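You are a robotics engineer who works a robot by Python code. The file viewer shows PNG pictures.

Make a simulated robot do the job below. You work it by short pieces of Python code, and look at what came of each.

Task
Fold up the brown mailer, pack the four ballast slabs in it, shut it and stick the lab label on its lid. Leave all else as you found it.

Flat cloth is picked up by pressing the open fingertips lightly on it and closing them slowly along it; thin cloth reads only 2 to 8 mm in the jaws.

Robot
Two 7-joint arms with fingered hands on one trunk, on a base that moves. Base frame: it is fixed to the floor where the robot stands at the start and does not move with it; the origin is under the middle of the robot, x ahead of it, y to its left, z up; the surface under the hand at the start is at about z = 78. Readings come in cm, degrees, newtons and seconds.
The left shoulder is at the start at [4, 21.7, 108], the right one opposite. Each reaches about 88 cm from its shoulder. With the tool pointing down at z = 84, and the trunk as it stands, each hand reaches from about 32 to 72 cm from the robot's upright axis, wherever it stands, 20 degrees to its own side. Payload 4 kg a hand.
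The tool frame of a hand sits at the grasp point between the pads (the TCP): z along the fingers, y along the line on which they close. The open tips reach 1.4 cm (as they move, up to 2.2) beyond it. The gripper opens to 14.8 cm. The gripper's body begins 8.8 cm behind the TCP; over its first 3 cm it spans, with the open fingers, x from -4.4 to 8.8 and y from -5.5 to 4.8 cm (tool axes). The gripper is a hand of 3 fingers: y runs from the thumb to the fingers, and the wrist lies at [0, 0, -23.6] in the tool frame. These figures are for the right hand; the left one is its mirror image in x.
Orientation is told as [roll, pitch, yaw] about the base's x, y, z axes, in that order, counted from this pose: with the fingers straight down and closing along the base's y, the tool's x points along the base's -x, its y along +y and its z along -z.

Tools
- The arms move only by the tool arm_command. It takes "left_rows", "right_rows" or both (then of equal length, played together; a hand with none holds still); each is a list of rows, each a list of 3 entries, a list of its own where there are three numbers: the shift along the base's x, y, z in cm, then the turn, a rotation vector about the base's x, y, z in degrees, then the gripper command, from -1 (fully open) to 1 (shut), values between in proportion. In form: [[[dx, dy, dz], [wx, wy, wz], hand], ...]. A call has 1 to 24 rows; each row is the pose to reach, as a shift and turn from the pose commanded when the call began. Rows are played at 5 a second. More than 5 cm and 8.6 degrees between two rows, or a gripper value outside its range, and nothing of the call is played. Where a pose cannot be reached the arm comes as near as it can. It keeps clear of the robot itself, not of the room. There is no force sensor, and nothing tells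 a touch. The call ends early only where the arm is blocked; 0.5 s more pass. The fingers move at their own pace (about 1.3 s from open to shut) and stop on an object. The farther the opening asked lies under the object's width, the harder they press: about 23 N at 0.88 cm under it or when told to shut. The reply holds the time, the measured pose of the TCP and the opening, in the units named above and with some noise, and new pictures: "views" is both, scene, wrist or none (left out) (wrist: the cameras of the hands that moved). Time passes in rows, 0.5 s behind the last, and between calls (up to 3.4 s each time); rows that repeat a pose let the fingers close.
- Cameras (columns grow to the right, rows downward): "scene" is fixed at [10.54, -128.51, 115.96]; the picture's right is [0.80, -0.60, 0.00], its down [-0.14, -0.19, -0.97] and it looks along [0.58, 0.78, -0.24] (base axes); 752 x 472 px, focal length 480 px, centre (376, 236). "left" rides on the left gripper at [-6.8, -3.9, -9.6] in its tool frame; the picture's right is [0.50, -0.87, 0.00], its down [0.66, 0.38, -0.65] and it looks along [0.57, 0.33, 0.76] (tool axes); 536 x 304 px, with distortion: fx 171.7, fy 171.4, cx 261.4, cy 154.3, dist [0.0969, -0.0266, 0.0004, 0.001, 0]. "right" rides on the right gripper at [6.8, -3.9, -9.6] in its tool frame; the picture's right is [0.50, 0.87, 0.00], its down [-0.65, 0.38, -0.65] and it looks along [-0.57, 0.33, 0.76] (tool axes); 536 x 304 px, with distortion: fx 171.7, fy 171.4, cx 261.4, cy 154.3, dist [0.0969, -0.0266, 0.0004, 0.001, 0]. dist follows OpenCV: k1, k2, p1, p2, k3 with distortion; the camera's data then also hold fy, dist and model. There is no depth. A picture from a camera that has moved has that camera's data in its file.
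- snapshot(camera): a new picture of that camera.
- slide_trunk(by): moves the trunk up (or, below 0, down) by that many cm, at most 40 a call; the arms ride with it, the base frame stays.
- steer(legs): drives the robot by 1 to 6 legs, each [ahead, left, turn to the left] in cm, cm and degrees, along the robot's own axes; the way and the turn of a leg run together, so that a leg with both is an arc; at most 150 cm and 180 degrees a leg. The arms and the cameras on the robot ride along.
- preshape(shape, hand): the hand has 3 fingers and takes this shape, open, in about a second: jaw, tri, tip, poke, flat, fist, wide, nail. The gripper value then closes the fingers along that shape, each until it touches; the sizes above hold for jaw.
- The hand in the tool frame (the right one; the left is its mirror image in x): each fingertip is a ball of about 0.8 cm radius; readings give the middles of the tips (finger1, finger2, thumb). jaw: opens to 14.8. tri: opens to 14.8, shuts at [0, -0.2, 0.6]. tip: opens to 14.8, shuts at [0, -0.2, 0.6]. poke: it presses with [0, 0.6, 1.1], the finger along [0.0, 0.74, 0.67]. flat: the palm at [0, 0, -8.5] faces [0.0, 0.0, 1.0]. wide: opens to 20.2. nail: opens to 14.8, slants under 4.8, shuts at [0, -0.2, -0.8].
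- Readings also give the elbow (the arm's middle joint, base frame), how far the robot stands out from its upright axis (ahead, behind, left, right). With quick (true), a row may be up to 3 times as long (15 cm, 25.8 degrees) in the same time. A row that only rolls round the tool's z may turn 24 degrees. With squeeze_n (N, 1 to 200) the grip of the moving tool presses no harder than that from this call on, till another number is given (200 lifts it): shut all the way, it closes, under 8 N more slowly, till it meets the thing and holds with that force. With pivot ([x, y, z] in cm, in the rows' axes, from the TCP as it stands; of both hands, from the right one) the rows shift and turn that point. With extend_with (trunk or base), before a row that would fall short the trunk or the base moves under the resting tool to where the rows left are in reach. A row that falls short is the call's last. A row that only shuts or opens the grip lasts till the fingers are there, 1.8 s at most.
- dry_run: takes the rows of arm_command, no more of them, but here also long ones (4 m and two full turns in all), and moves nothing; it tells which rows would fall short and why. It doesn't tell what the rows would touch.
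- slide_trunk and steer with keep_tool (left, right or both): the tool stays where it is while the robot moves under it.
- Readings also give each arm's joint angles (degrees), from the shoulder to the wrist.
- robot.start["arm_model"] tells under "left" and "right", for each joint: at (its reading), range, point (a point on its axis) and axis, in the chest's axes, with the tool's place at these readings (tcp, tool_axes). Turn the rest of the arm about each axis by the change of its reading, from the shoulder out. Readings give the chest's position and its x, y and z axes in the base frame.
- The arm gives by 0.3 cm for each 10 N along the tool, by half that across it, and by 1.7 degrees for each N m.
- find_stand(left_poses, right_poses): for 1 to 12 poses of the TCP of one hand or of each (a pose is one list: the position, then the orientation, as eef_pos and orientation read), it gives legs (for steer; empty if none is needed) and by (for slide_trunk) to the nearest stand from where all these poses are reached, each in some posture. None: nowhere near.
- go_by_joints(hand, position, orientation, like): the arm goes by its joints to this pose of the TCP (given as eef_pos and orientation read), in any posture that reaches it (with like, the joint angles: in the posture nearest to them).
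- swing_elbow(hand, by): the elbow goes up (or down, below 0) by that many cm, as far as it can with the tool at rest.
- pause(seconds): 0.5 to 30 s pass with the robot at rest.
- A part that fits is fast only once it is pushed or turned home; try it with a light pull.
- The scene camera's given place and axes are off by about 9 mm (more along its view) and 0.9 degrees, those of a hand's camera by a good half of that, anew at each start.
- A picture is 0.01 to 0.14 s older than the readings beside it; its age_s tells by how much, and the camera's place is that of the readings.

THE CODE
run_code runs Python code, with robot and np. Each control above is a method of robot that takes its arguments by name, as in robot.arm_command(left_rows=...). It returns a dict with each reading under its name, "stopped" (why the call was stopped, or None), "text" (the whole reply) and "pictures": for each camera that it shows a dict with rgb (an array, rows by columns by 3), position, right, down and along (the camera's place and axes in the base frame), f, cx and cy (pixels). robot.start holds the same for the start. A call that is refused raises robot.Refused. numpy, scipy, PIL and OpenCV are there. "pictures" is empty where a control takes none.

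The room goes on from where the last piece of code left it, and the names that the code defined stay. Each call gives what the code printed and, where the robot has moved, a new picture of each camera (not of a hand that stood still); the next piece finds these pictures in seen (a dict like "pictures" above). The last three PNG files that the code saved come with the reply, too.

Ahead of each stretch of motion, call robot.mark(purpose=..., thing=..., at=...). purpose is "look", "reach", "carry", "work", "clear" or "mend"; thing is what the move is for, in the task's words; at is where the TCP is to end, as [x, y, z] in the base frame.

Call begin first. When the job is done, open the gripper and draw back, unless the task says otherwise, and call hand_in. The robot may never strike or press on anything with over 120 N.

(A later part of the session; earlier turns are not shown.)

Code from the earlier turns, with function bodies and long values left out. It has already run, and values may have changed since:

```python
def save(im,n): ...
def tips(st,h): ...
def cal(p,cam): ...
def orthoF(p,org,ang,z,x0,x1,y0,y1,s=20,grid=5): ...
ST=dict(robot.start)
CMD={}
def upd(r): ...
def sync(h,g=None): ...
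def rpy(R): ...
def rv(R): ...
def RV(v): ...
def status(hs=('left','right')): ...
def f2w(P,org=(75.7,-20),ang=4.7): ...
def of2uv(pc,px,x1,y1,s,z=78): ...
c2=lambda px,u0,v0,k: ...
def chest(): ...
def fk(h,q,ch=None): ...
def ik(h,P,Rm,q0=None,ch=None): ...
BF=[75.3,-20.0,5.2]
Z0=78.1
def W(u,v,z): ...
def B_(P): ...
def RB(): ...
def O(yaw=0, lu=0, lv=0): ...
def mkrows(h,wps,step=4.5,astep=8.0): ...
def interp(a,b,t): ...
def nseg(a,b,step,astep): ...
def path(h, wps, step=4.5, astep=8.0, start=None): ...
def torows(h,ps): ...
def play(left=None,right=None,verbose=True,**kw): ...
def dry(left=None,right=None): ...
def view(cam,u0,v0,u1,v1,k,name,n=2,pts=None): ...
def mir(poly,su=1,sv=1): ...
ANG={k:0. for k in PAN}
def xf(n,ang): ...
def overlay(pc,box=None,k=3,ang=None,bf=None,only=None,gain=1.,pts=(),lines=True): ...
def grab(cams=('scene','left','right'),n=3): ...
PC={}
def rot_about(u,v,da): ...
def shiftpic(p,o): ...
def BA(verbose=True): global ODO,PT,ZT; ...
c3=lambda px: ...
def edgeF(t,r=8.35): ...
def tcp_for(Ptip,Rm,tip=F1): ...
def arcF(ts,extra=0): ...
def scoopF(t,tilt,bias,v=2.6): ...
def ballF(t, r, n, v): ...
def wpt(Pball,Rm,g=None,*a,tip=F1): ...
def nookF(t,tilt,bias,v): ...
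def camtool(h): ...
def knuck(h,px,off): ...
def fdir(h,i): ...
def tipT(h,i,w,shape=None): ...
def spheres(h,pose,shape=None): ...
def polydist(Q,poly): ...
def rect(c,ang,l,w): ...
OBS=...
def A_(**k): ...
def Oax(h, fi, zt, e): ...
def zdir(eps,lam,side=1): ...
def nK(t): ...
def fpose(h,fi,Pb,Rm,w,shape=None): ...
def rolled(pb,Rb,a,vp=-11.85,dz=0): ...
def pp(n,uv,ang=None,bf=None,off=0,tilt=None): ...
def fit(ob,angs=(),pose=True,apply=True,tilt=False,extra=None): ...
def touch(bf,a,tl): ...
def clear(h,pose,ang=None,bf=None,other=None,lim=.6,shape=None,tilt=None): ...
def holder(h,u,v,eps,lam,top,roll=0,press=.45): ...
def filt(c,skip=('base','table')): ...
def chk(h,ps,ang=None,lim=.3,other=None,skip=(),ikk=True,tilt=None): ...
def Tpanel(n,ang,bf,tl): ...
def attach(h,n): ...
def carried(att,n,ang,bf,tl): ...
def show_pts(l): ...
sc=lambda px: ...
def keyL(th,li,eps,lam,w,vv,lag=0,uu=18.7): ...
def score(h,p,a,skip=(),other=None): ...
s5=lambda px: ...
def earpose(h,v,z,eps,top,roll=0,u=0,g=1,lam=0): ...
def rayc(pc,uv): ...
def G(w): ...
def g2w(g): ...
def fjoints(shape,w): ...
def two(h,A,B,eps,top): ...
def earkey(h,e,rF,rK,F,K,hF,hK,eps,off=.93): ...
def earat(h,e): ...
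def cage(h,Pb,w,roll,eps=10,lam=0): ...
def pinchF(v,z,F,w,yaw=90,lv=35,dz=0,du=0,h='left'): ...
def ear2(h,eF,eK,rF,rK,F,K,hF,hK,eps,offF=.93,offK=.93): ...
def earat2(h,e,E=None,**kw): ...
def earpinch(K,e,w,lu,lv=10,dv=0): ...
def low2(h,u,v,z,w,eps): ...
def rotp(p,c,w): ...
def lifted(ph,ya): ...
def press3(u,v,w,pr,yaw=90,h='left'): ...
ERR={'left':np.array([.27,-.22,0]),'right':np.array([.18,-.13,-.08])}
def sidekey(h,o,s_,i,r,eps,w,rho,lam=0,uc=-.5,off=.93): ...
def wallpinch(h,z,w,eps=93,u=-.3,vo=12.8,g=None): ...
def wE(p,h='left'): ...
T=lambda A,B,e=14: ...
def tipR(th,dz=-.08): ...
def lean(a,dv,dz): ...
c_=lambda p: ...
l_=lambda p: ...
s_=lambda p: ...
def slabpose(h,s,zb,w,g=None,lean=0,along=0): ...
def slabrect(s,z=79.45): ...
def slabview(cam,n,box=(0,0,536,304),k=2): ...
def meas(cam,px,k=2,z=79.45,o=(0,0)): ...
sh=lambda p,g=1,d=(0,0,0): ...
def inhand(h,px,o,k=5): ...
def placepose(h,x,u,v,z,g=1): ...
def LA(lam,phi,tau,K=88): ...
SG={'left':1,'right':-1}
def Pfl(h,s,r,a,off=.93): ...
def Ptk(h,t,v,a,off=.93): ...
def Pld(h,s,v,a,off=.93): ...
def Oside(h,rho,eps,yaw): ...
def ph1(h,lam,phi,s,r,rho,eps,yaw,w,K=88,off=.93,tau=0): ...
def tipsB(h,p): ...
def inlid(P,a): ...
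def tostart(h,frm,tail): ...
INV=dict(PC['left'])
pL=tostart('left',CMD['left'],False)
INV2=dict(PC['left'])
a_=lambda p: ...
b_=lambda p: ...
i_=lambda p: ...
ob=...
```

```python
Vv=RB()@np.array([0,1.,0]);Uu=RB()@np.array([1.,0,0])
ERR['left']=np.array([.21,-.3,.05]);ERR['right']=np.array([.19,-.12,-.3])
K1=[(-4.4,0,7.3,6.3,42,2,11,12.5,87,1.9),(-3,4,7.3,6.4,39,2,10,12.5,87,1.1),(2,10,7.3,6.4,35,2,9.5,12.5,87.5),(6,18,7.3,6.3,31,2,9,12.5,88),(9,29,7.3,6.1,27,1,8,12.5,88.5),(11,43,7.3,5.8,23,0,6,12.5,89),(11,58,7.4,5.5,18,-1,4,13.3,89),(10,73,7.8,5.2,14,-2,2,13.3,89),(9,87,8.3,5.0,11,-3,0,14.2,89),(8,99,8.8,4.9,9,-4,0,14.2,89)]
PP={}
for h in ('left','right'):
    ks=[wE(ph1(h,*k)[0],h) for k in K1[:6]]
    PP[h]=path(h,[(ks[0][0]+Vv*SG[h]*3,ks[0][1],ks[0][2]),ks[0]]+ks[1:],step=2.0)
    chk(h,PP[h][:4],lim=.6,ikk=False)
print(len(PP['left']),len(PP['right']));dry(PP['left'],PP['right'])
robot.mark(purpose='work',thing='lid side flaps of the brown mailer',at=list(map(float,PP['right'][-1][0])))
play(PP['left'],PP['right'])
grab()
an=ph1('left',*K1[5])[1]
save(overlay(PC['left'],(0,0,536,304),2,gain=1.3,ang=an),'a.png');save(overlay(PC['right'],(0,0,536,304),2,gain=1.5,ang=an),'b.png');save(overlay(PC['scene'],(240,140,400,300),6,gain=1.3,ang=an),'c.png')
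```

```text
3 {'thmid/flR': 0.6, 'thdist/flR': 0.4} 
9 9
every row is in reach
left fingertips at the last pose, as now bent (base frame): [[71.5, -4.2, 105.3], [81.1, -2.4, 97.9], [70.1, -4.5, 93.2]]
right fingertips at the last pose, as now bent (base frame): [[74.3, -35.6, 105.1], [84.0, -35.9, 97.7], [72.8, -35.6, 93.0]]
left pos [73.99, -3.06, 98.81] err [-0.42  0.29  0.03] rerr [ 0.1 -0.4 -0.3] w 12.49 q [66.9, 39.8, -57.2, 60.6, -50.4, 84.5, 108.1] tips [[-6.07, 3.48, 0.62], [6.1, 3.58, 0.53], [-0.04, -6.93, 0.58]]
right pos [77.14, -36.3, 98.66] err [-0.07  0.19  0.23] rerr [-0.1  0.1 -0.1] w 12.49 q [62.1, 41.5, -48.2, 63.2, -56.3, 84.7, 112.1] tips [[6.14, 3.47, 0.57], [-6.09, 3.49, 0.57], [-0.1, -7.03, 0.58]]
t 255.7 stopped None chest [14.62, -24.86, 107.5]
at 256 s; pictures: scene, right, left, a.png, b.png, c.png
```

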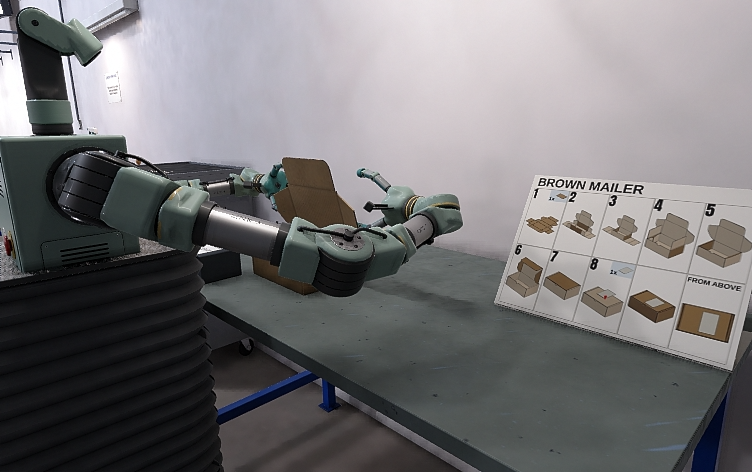

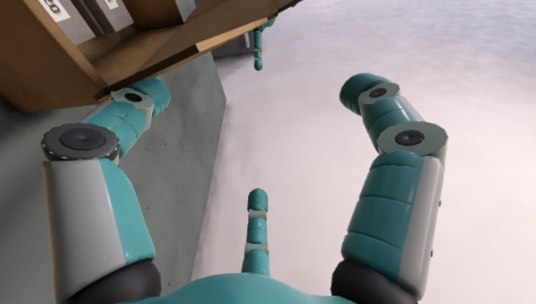

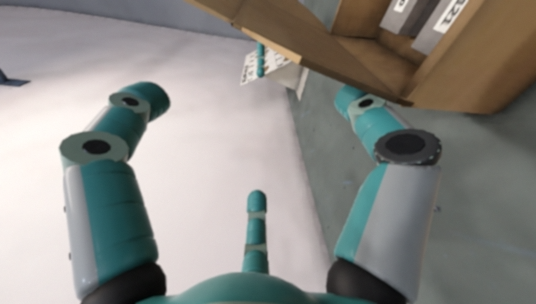

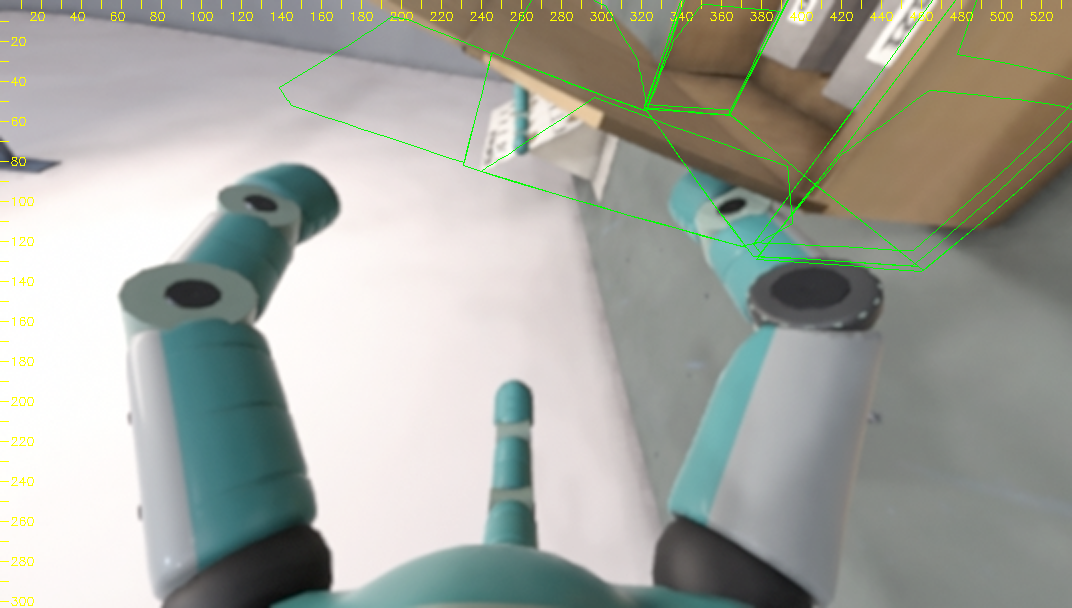

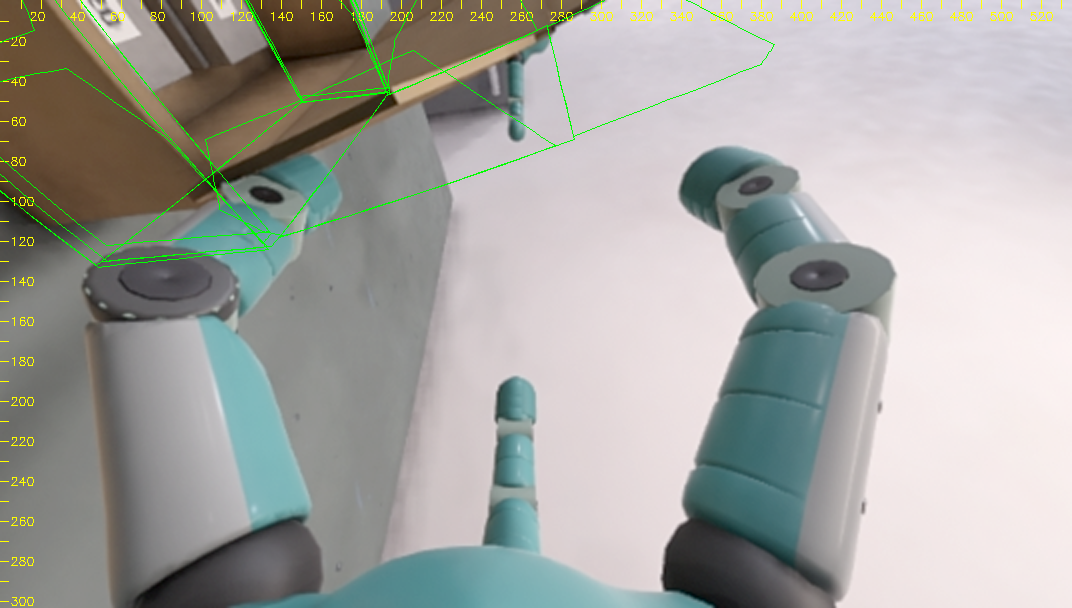

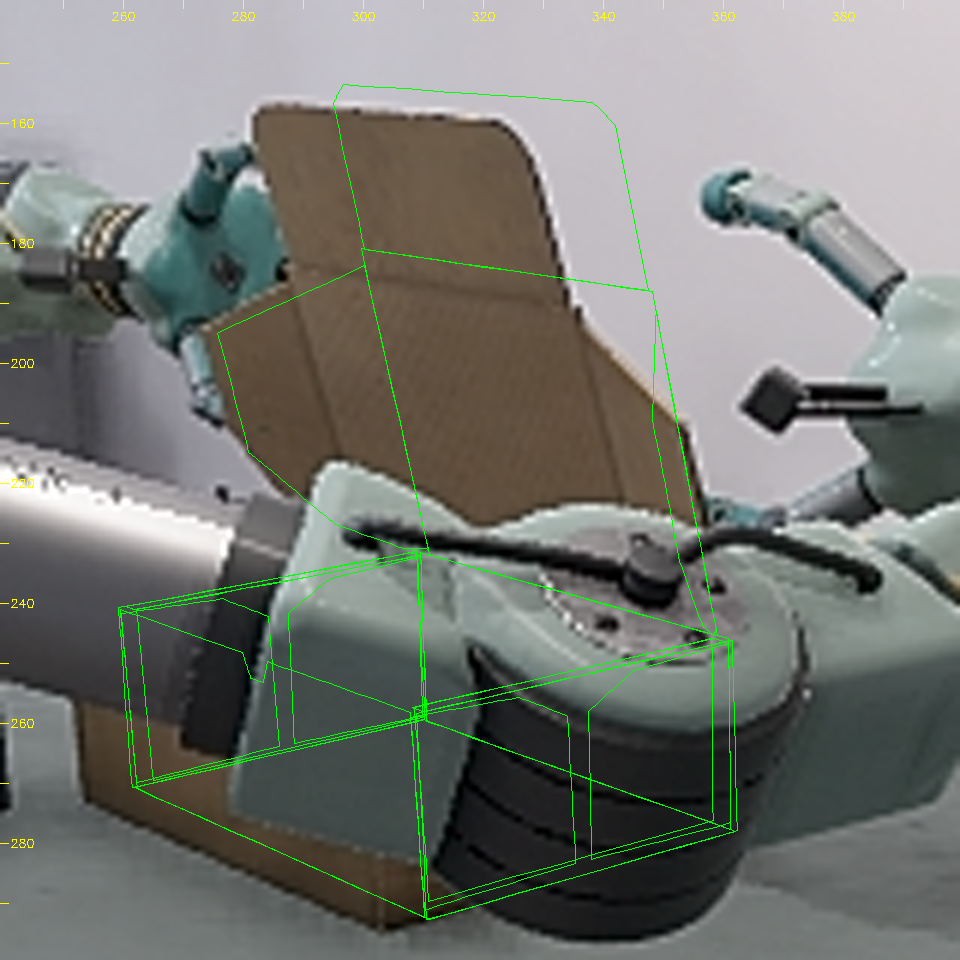

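```python
save(overlay(PC['left'],(170,0,536,140),3,gain=1.4,lines=False),'a.png');save(overlay(PC['right'],(0,0,330,140),3,gain=1.7,lines=False),'b.png');save(overlay(PC['scene'],(230,140,390,300),6,gain=1.4,lines=False),'c.png')
```

```text
at 256 s; pictures: a.png, b.png, c.png
```

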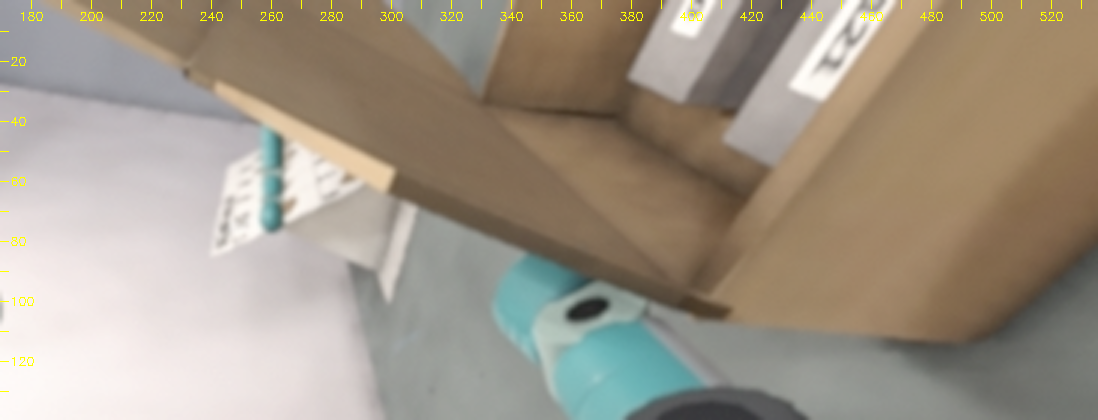

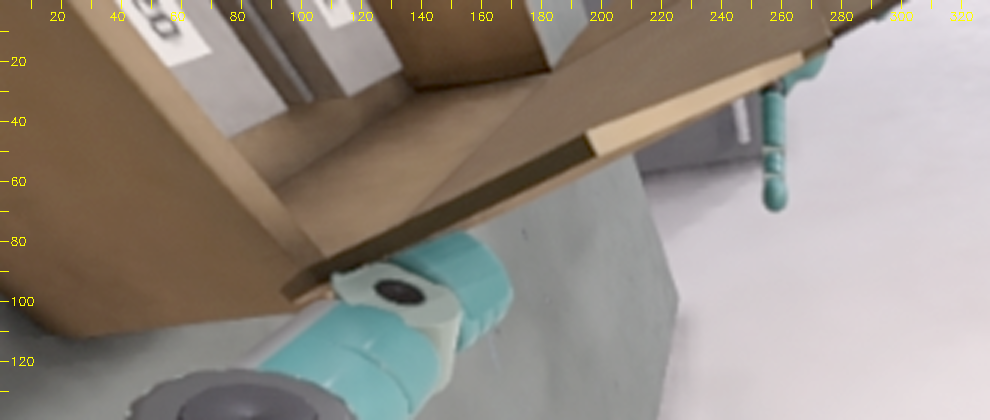

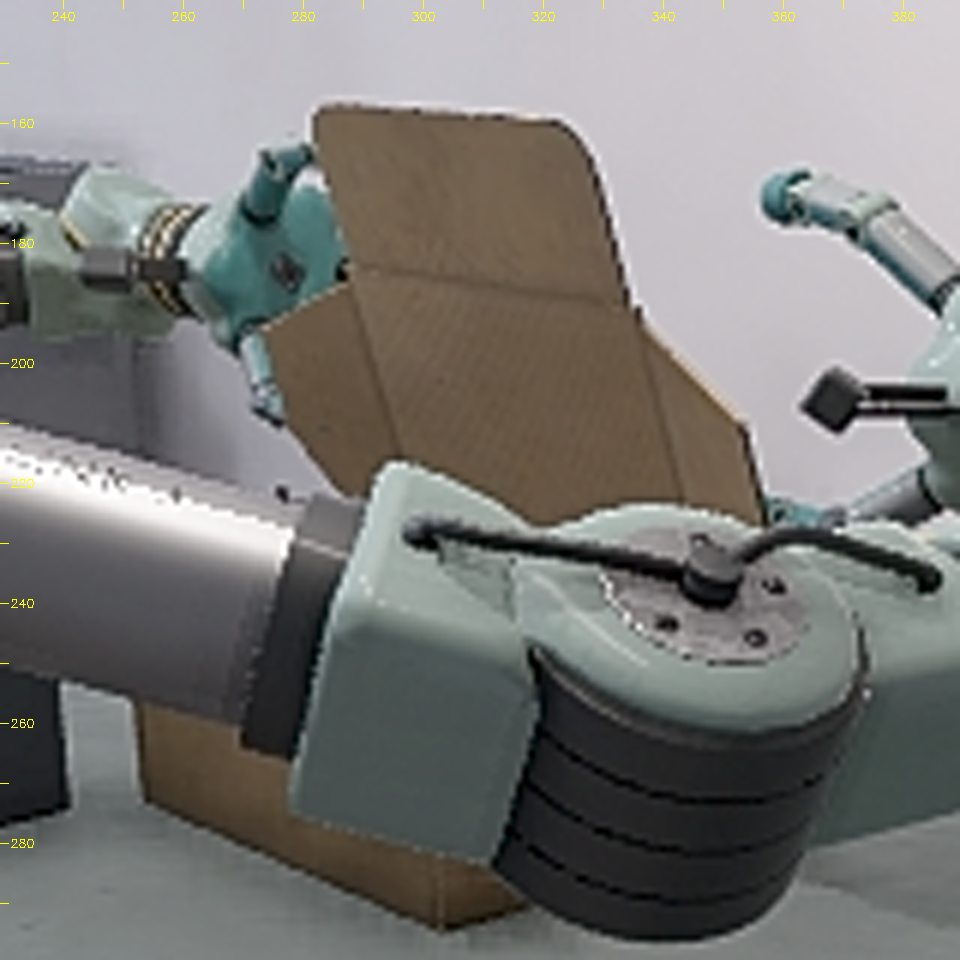

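```python
a_=lambda p:c2(p,170,0,3);b_=lambda p:c2(p,0,0,3);s_=lambda p:c2(p,230,140,6)
ob=[('flL',(28.2,18.4),'left',a_((393,180))),('lid',(31.2,10.8),'left',a_((186,72))),('base',(7.85,11.95),'left',a_((968,342))),('K',(16.1,-11.55),'left',a_((482,100))),('base',(7.6,-11.0),'left',a_((620,117))),
('flR',(28.2,-18.4),'right',b_((590,142))),('lid',(31.2,-10.8),'right',b_((832,44))),('base',(7.85,-11.95),'right',b_((80,336))),('K',(16.1,11.55),'right',b_((551,70))),('base',(7.6,11.0),'right',b_((416,92))),('flR',(22.3,-18.3),'right',b_((285,293))),
('base',(-7.75,-11.85),'scene',s_((443,930))),('base',(-7.75,11.85),'scene',s_((146,800))),('flR',(28.2,-18.4),'scene',s_((746,427))),('flL',(28.2,18.4),'scene',s_((258,328))),('lid',(31.2,-10.8),'scene',s_((634,306))),('lid',(31.2,10.8),'scene',s_((350,267))),('tuck',(38.6,10.1),'scene',s_((318,112)))]
BFold=list(BF);ANG.update(lid=12,flL=18,flR=18,K=90)
fit(ob,angs=('K','lid','flL','flR','tuck'))
print('lam',ANG['lid']+ANG['K']-90)
for h in ('left','right'): print(inlid(B_(tips(ST,h)),ANG).round(1).tolist(),B_(tips(ST,h)).round(1).tolist())
print([np.round(B_(np.array([x,y,Z0])),1) for x,y in OBS['block'][0]])
```

```text
[ 65.68 -20.58   6.42] [0. 0. 0.] {'K': 86.4, 'lid': 21.0, 'flL': 10.1, 'flR': 16.5, 'tuck': -7.4} [ 2.8  3.8  1.5 10.5  5.2  8.3  2.3  2.7  6.9  1.1  2.4  0.6  1.4  1.
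  1.2  1.4  1.3  1.4]
lam 17.388413833010787
[[18.1, -4.8, 15.7], [8.3, -12.0, 16.5], [7.1, 0.1, 15.6]] [[7.5, 15.7, 27.1], [17.3, 16.5, 19.9], [6.1, 15.6, 15.2]]
[[18.1, -4.3, -16.0], [8.2, -11.3, -17.3], [7.0, 0.6, -15.8]] [[6.9, -16.0, 27.0], [16.6, -17.3, 19.7], [5.6, -15.8, 14.9]]
[array([-10.2,  13.8,   0. ]), array([-10.4,  26.2,   0. ]), array([-21.3,  25.9,   0. ]), array([-21. ,  13.3,   0. ])]
at 256 s; pictures: none, as the robot has not moved
```

```python
ANG.update(tuck=0,lid=19,K=87)
Vv=RB()@np.array([0,1.,0]);Uu=RB()@np.array([1.,0,0])
ERR['left']=np.array([.33,-.29,0]);ERR['right']=np.array([.1,-.17,-.24])
def ph1b(h,lam,phi,s,gam,d,rho,eps,w,K=87.5):
    a=LA(lam,phi,0,K);E=Pfl(h,s,7.55,a,0);g=np.radians(gam)
    c=E+np.array([np.cos(g),SG[h]*np.sin(g),0])*1.0+zdir(eps,gam,SG[h])*d
    return fpose(h,2,c,Oside(h,rho,eps,gam),w),a
KB=[(14,12,7.3,14,2.5,24,0,12.5),(12,12,7.6,22,2.2,25,0,12.5),(10,12,7.9,30,1.9,26,0,12.5),(9,12,8.1,38,1.6,27,0,12.5),(9,13,8.2,46,1.5,28,0,12.5),(9,16,8.3,53,1.4,28,0,12.5),(9,22,8.3,56,1.4,28,0,12.5),(9,30,8.3,56,1.4,28,0,12.5),(9,39,8.3,56,1.4,27,0,12.5),(9,48,8.3,56,1.4,26,0,12.5)]
PP={}
for h in ('left','right'):
    q=None;ks=[]
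    for k in KB:
        p,a=ph1b(h,*k);q,e=ik(h,p[0],p[1],q);ks.append(wE(p,h))
        print(k[:2],inlid(tipsB(h,p),a).round(1).tolist(),{kk:v for kk,v in clear(h,p,a,lim=.7).items()},q,e)
    PP[h]=path(h,ks,astep=8.5)
print(len(PP['left']),len(PP['right']));dry(PP['left'],PP['right'])
print(B_(PP['left'][0][0])-B_(CMD['left'][0]),B_(PP['right'][0][0])-B_(CMD['right'][0]))
```

```text
(14, 12) [[18.4, -4.2, 16.3], [9.0, -11.7, 18.7], [6.9, 0.0, 16.0]] {'thmid/flL': -0.3, 'thdist/flL': -0.1, 'thtip/flL': 0.1} [ 61.9  45.3 -53.7  72.6 -46.9  66.4 118.2] 0.0
(12, 12) [[18.8, -3.9, 17.0], [9.8, -11.3, 20.7], [7.2, -0.1, 16.5]] {'thmid/flL': -0.2, 'thdist/flL': 0.1, 'thtip/flL': 0.4} [ 58.6  49.7 -52.   82.1 -45.   51.8 126.5] 0.0
(10, 12) [[19.3, -3.6, 17.8], [10.6, -10.6, 22.7], [7.6, -0.2, 17.0]] {'thmid/flL': -0.1, 'thdist/flL': 0.1, 'thtip/flL': 0.6} [ 56.5  54.  -52.3  90.9 -44.   37.  135.5] 0.0
(9, 12) [[19.5, -3.4, 18.6], [10.9, -9.7, 24.5], [7.8, -0.2, 17.5]] {'thmid/flL': 0.0, 'thdist/flL': 0.0, 'thtip/flL': 0.7} [ 56.8  58.5 -56.3  99.3 -43.1  21.  145.8] 0.0
(9, 13) [[19.6, -3.4, 19.3], [10.9, -8.6, 26.1], [7.9, -0.1, 17.8]] {'thmid/flL': 0.1, 'thdist/flL': -0.0} [ 63.6  63.2 -68.9 107.4 -37.3   2.2 154. ] 0.0
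(9, 16) [[19.6, -3.0, 20.1], [10.6, -7.1, 27.3], [8.0, 0.4, 18.0]] {'thmid/flL': 0.2, 'thdist/flL': -0.0} [ 70.   65.8 -79.4 114.3 -24.6 -14.  153.6] 0.0
(9, 22) [[19.5, -2.3, 20.2], [10.4, -5.9, 27.5], [8.0, 1.1, 17.8]] {'thmid/flL': 0.2, 'thdist/flL': -0.0, 'thtip/flL': 0.7} [ 70.8  66.6 -81.7 118.4 -19.6 -21.6 153.5] 0.0
(9, 30) [[19.5, -1.3, 19.7], [10.4, -4.9, 27.1], [8.0, 2.1, 17.4]] {'thmid/flL': 0.2, 'thdist/flL': -0.0, 'thtip/flL': 0.6} [ 70.5  67.1 -82.1 120.6 -18.8 -23.7 153.4] 0.0
(9, 39) [[19.5, -0.4, 19.2], [10.3, -4.0, 26.4], [8.0, 3.1, 16.7]] {'thmid/flL': 0.2, 'thdist/flL': -0.0, 'thtip/flL': 0.4} [ 70.   67.2 -82.4 122.9 -17.8 -26.2 153.7] 0.0
(9, 48) [[19.4, 0.3, 18.5], [10.2, -3.1, 25.7], [8.0, 3.9, 15.9]] {'thmid/flL': 0.2, 'thdist/flL': -0.0, 'thtip/flL': 0.3} [ 69.6  67.  -82.8 125.  -16.6 -28.8 153.9] 0.0
(14, 12) [[18.4, -4.2, -16.3], [9.0, -11.7, -18.7], [6.9, 0.0, -16.0]] {'thmid/flR': -0.3, 'thdist/flR': -0.1, 'thtip/flR': 0.1} [ 59.6  43.5 -45.9  67.7 -55.1  75.4 117.3] 0.0
(12, 12) [[18.8, -3.9, -17.0], [9.8, -11.3, -20.7], [7.2, -0.1, -16.5]] {'thmid/flR': -0.2, 'thdist/flR': 0.1, 'thtip/flR': 0.4} [ 55.2  47.7 -43.1  77.7 -53.5  61.  126.5] 0.0
(10, 12) [[19.3, -3.6, -17.8], [10.6, -10.6, -22.7], [7.6, -0.2, -17.0]] {'thmid/flR': -0.1, 'thdist/flR': 0.1, 'thtip/flR': 0.6} [ 51.7  51.8 -41.9  86.8 -53.   46.6 136.4] 0.0
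(9, 12) [[19.5, -3.4, -18.6], [10.9, -9.7, -24.5], [7.8, -0.2, -17.5]] {'thmid/flR': 0.0, 'thdist/flR': 0.0, 'thtip/flR': 0.7} [ 49.6  56.3 -43.7  95.5 -53.5  31.3 147.9] 0.0
(9, 13) [[19.6, -3.4, -19.3], [10.9, -8.6, -26.1], [7.9, -0.1, -17.8]] {'thmid/flR': 0.1, 'thdist/flR': -0.0} [ 53.3  62.2 -53.8 103.8 -53.5  12.6 162.2] 0.0
(9, 16) [[19.6, -3.0, -20.1], [10.6, -7.1, -27.3], [8.0, 0.4, -18.0]] {'thmid/flR': 0.2, 'thdist/flR': -0.0} [ 66.4  67.3 -74.7 111.  -37.9  -7.  163.1] 0.0
(9, 22) [[19.5, -2.3, -20.2], [10.4, -5.9, -27.5], [8.0, 1.1, -17.8]] {'thmid/flR': 0.2, 'thdist/flR': -0.0, 'thtip/flR': 0.7} [ 69.9  68.7 -80.5 115.3 -30.3 -15.2 161.5] 0.0
(9, 30) [[19.5, -1.3, -19.7], [10.4, -4.9, -27.1], [8.0, 2.1, -17.4]] {'thmid/flR': 0.2, 'thdist/flR': -0.0, 'thtip/flR': 0.6} [ 70.1  69.3 -81.5 117.5 -29.1 -17.3 161. ] 0.0
(9, 39) [[19.5, -0.4, -19.2], [10.3, -4.0, -26.4], [8.0, 3.1, -16.7]] {'thmid/flR': 0.2, 'thdist/flR': -0.0, 'thtip/flR': 0.4} [ 70.   69.7 -82.4 119.9 -27.5 -19.7 160.9] 0.0
(9, 48) [[19.4, 0.3, -18.5], [10.2, -3.1, -25.7], [8.0, 3.9, -15.9]] {'thmid/flR': 0.2, 'thdist/flR': -0.0, 'thtip/flR': 0.3} [ 70.1  69.7 -83.3 122.1 -25.7 -22.3 160.6] 0.0
11 10
every row is in reach
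left fingertips at the last pose, as now bent (base frame): [[68.4, -1.8, 105.7], [72.4, 5.9, 97.1], [66.9, -4.4, 93.9]]
right fingertips at the last pose, as now bent (base frame): [[72.4, -38.4, 105.6], [78.0, -45.0, 97.0], [70.4, -36.1, 93.8]]
[0.01437175 0.56608394 0.07054412] [ 0.73302349 -0.68385583  0.25108823]
at 256 s; pictures: scene
```

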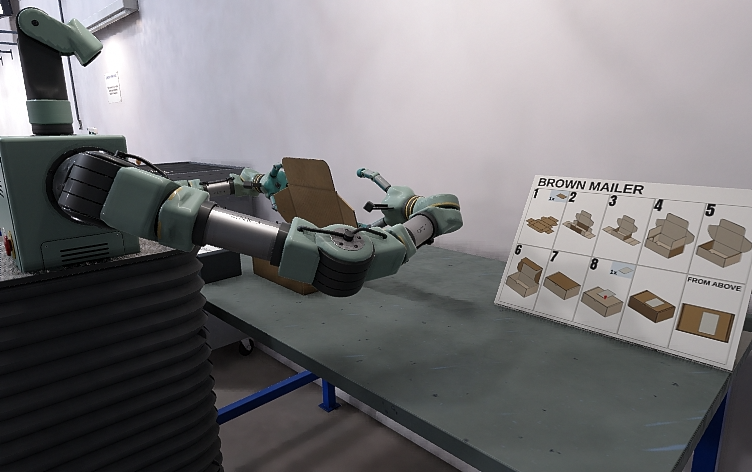

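```python
KB=[(13,11,7.3,13.5,2.5,24,0,12.5),(11,11,7.6,21,2.2,25,0,12.5),(9.5,11,7.9,28.5,1.9,26,0,12.5),(9,12,8.1,36,1.6,27,0,12.5),(9,16,8.2,42,1.5,27,0,12.5),(9,22,8.3,42,1.4,27,0,12.5),(9,29,8.3,42,1.4,27,0,12.5),(9,36,8.3,42,1.4,26,0,12.5),(9,43,8.3,42,1.5,25,0,12.5)]
for h in ('left','right'): PP[h]=path(h,[wE(ph1b(h,*k)[0],h) for k in KB],astep=8.55)
print(len(PP['left']),len(PP['right']))
if len(PP['left'])>len(PP['right']): PP['right']=[CMD['right']]+PP['right']
robot.mark(purpose='mend',thing='lid side flaps of the brown mailer',at=list(map(float,PP['right'][-1][0])))
play(PP['left'],PP['right'])
grab()
an=ph1b('left',*KB[-1])[1]
save(overlay(PC['left'],(0,0,536,304),2,gain=1.3,ang=an),'a.png');save(overlay(PC['right'],(0,0,536,304),2,gain=1.5,ang=an),'b.png');save(overlay(PC['scene'],(230,140,390,300),6,gain=1.3,ang=an),'c.png')
```

```text
10 9
left pos [69.76, -0.53, 99.32] err [-0.54  0.32  0.04] rerr [ 0.4 -0.1 -0.4] w 12.49 q [60.2, 65.0, -66.4, 113.2, -42.4, 3.3, 158.5] tips [[-6.07, 3.48, 0.62], [6.1, 3.58, 0.53], [-0.04, -6.93, 0.58]]
right pos [74.28, -39.05, 99.09] err [-0.13  0.26  0.05] rerr [-0.3  0.1  0.1] w 12.42 q [52.9, 64.7, -56.1, 109.6, -45.2, 11.5, 156.2] tips [[6.14, 3.47, 0.57], [-6.09, 3.49, 0.57], [0.02, -7.05, 0.52]]
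t 258.2 stopped None chest [14.43, -24.84, 107.29]
at 258 s; pictures: scene, right, left, a.png, b.png, c.png
```

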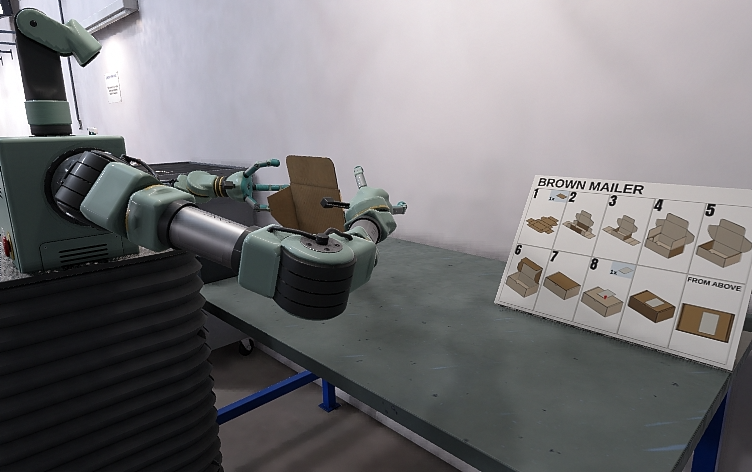

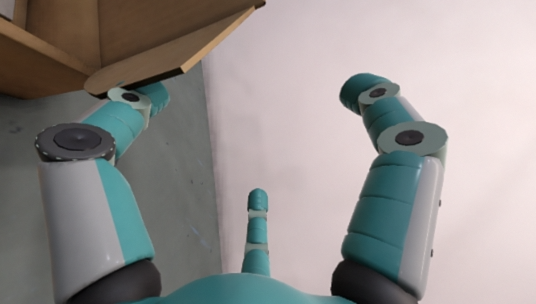

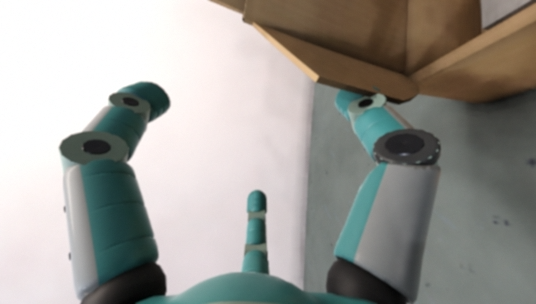

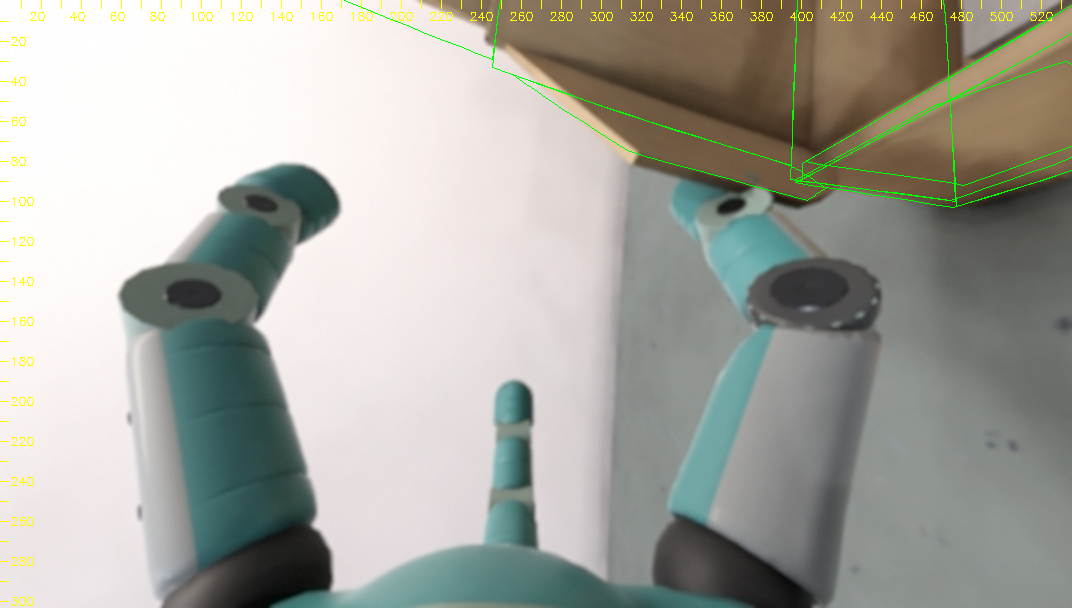

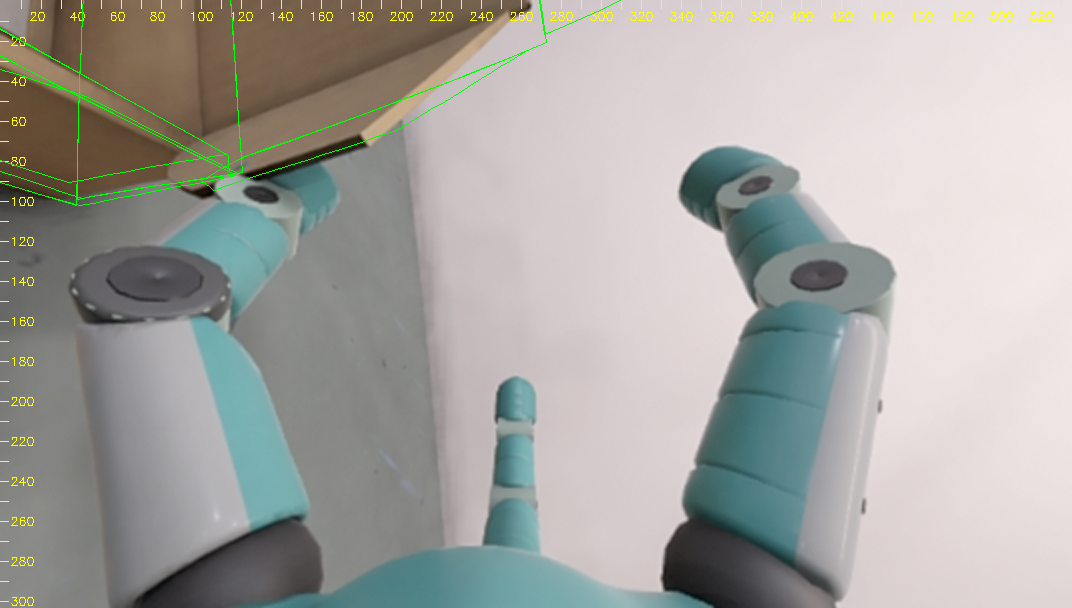

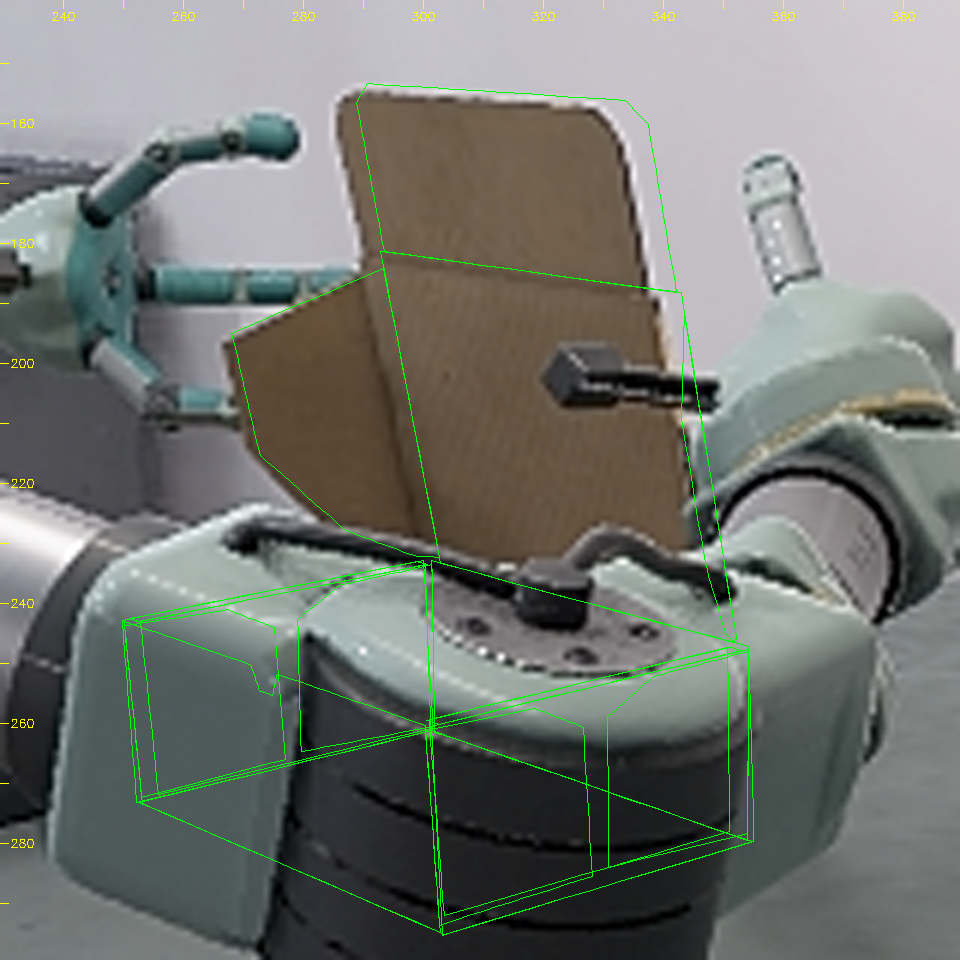

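```python
ERR['left']=np.array([.4,-.3,0]);ERR['right']=np.array([.12,-.24,-.1])
K2=[(10,50,8.3,6.1,23,0,39,12.5,90.5),(10,58,8.3,5.85,21,0,33,12.5,90.5),(10,67,8.4,5.6,19,-1,26.5,13.3,90.5),(10,76,8.5,5.35,16,-1.5,20,13.3,90.5),(10,85,8.6,5.15,14,-2,13,14.2,90.5),(10,93,8.7,5.0,12,-3,6.5,14.2,90.5),(10,100,8.8,4.9,9,-4,0,14.2,90.5)]
for h in ('left','right'):
    ks=[ph1(h,*k) for k in K2];chk(h,[k[0] for k in ks],[k[1] for k in ks],lim=.5,skip=('thtip/fl','thdist/fl'))
    PP[h]=path(h,[wE(k[0],h) for k in ks],astep=8.55)
print(len(PP['left']),len(PP['right']))
robot.mark(purpose='work',thing='lid side flaps of the brown mailer',at=list(map(float,PP['right'][-1][0])))
play(PP['left'],PP['right'])
grab()
an=ks[-1][1]
save(overlay(PC['left'],(0,0,536,304),2,gain=1.3,ang=an),'a.png');save(overlay(PC['right'],(0,0,536,304),2,gain=1.5,ang=an),'b.png');save(overlay(PC['scene'],(230,140,390,300),6,gain=1.3,ang=an),'c.png')
```

```text
0 {'thmid/flL': 0.4} 
last q [ 65.5  38.1 -59.4  66.6 -43.9  79.3 122.7]
0 {'thmid/flR': 0.4} 
last q [ 65.1  38.  -56.5  62.4 -48.   86.5 120.5]
7 7
left pos [71.85, -8.05, 99.31] err [-0.23  0.27  0.02] rerr [ 0.1 -0.3 -0.3] w 14.32 q [65.3, 39.0, -59.3, 68.5, -43.4, 78.4, 122.8] tips [[-6.72, 3.99, 0.64], [6.92, 3.88, 0.58], [-0.01, -7.96, 0.69]]
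right pos [74.38, -31.55, 99.34] err [-0.07  0.18  0.15] rerr [-0.   0.1  0.1] w 14.19 q [64.5, 38.8, -56.0, 64.7, -47.7, 85.0, 121.4] tips [[6.81, 3.87, 0.64], [-6.76, 3.87, 0.65], [-0.02, -7.9, 0.56]]
t 260.9 stopped None chest [14.64, -24.86, 107.61]
at 261 s; pictures: scene, right, left, a.png, b.png, c.png
```

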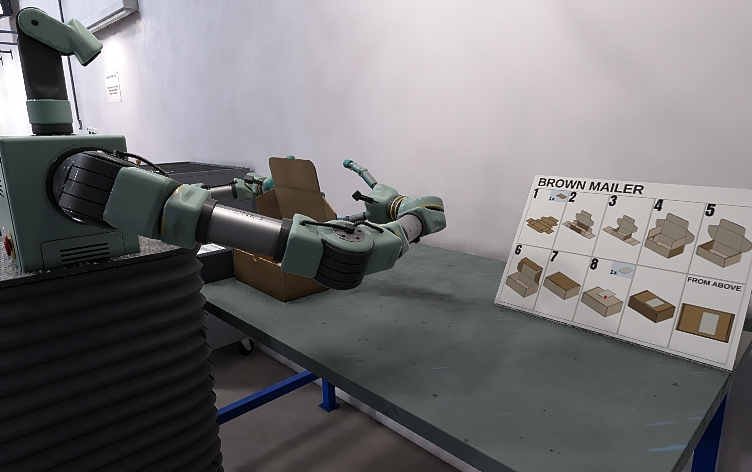

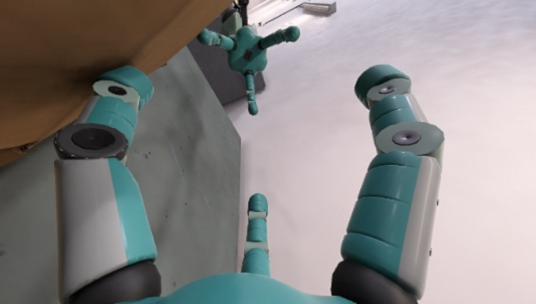

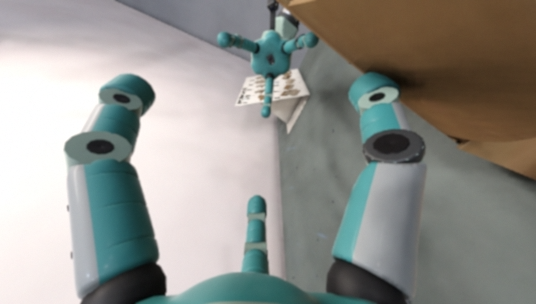

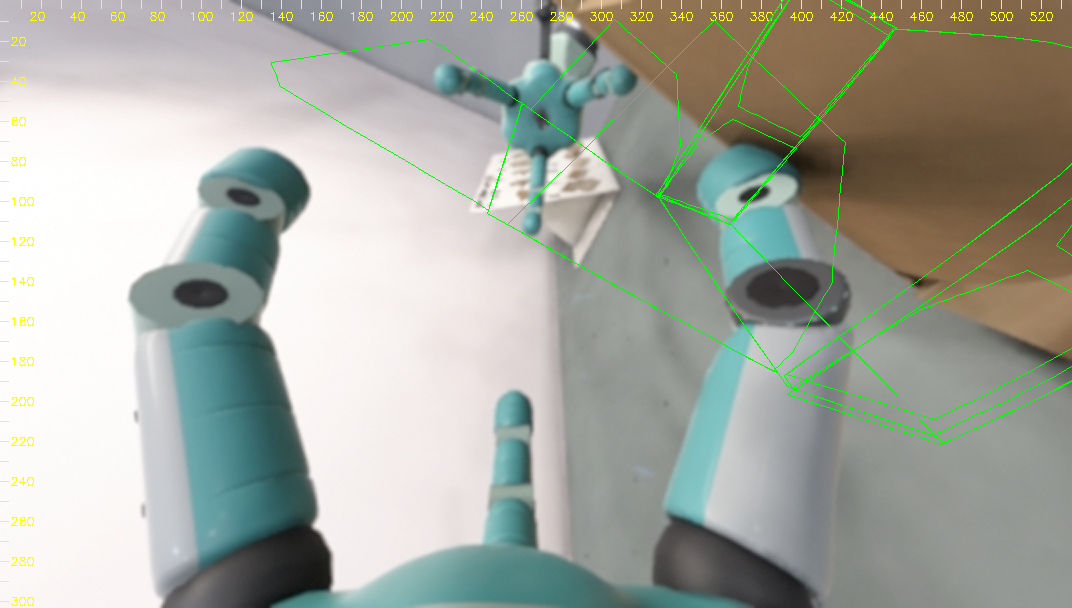

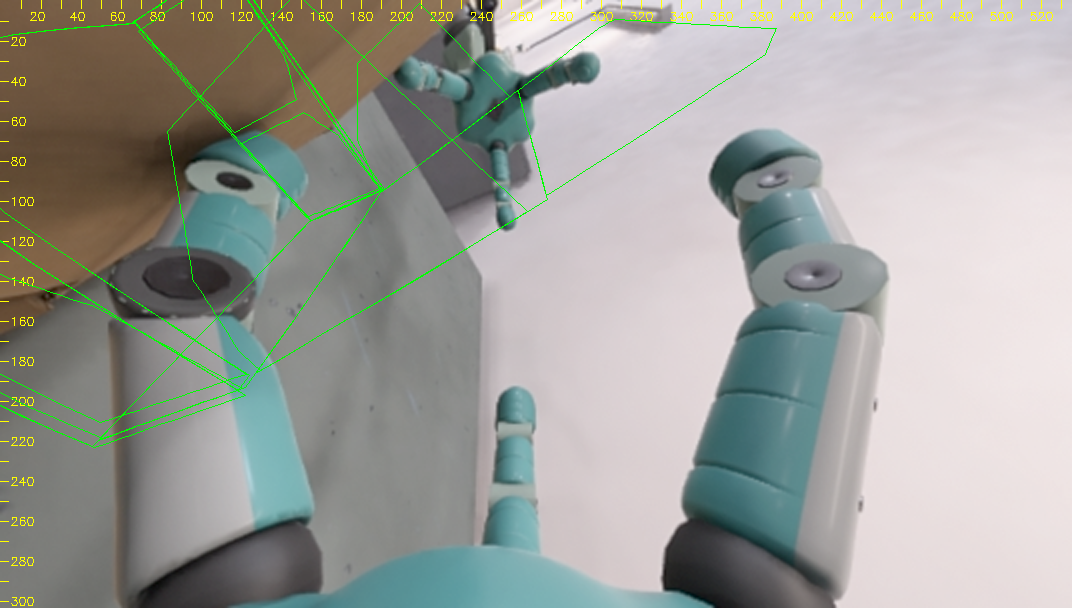

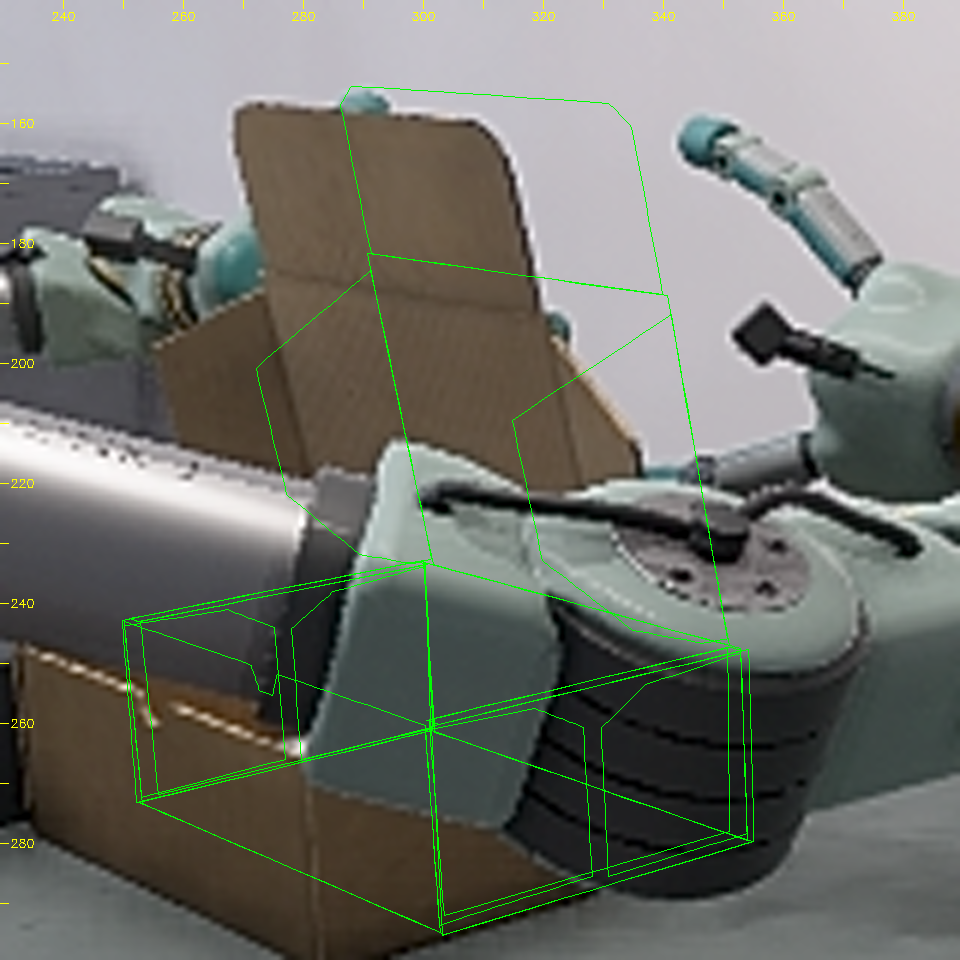

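```python
save(overlay(PC['scene'],(185,140,375,315),6,gain=1.4,lines=False,pts=[np.array([x,y,z]) for x,y in OBS['block'][0] for z in (Z0,85.3)]),'c.png')
save(overlay(PC['left'],(260,0,536,200),4,gain=1.6,lines=False),'a.png');save(overlay(PC['right'],(0,0,270,200),4,gain=1.8,lines=False),'b.png')
```

```text
at 261 s; pictures: c.png, a.png, b.png
```

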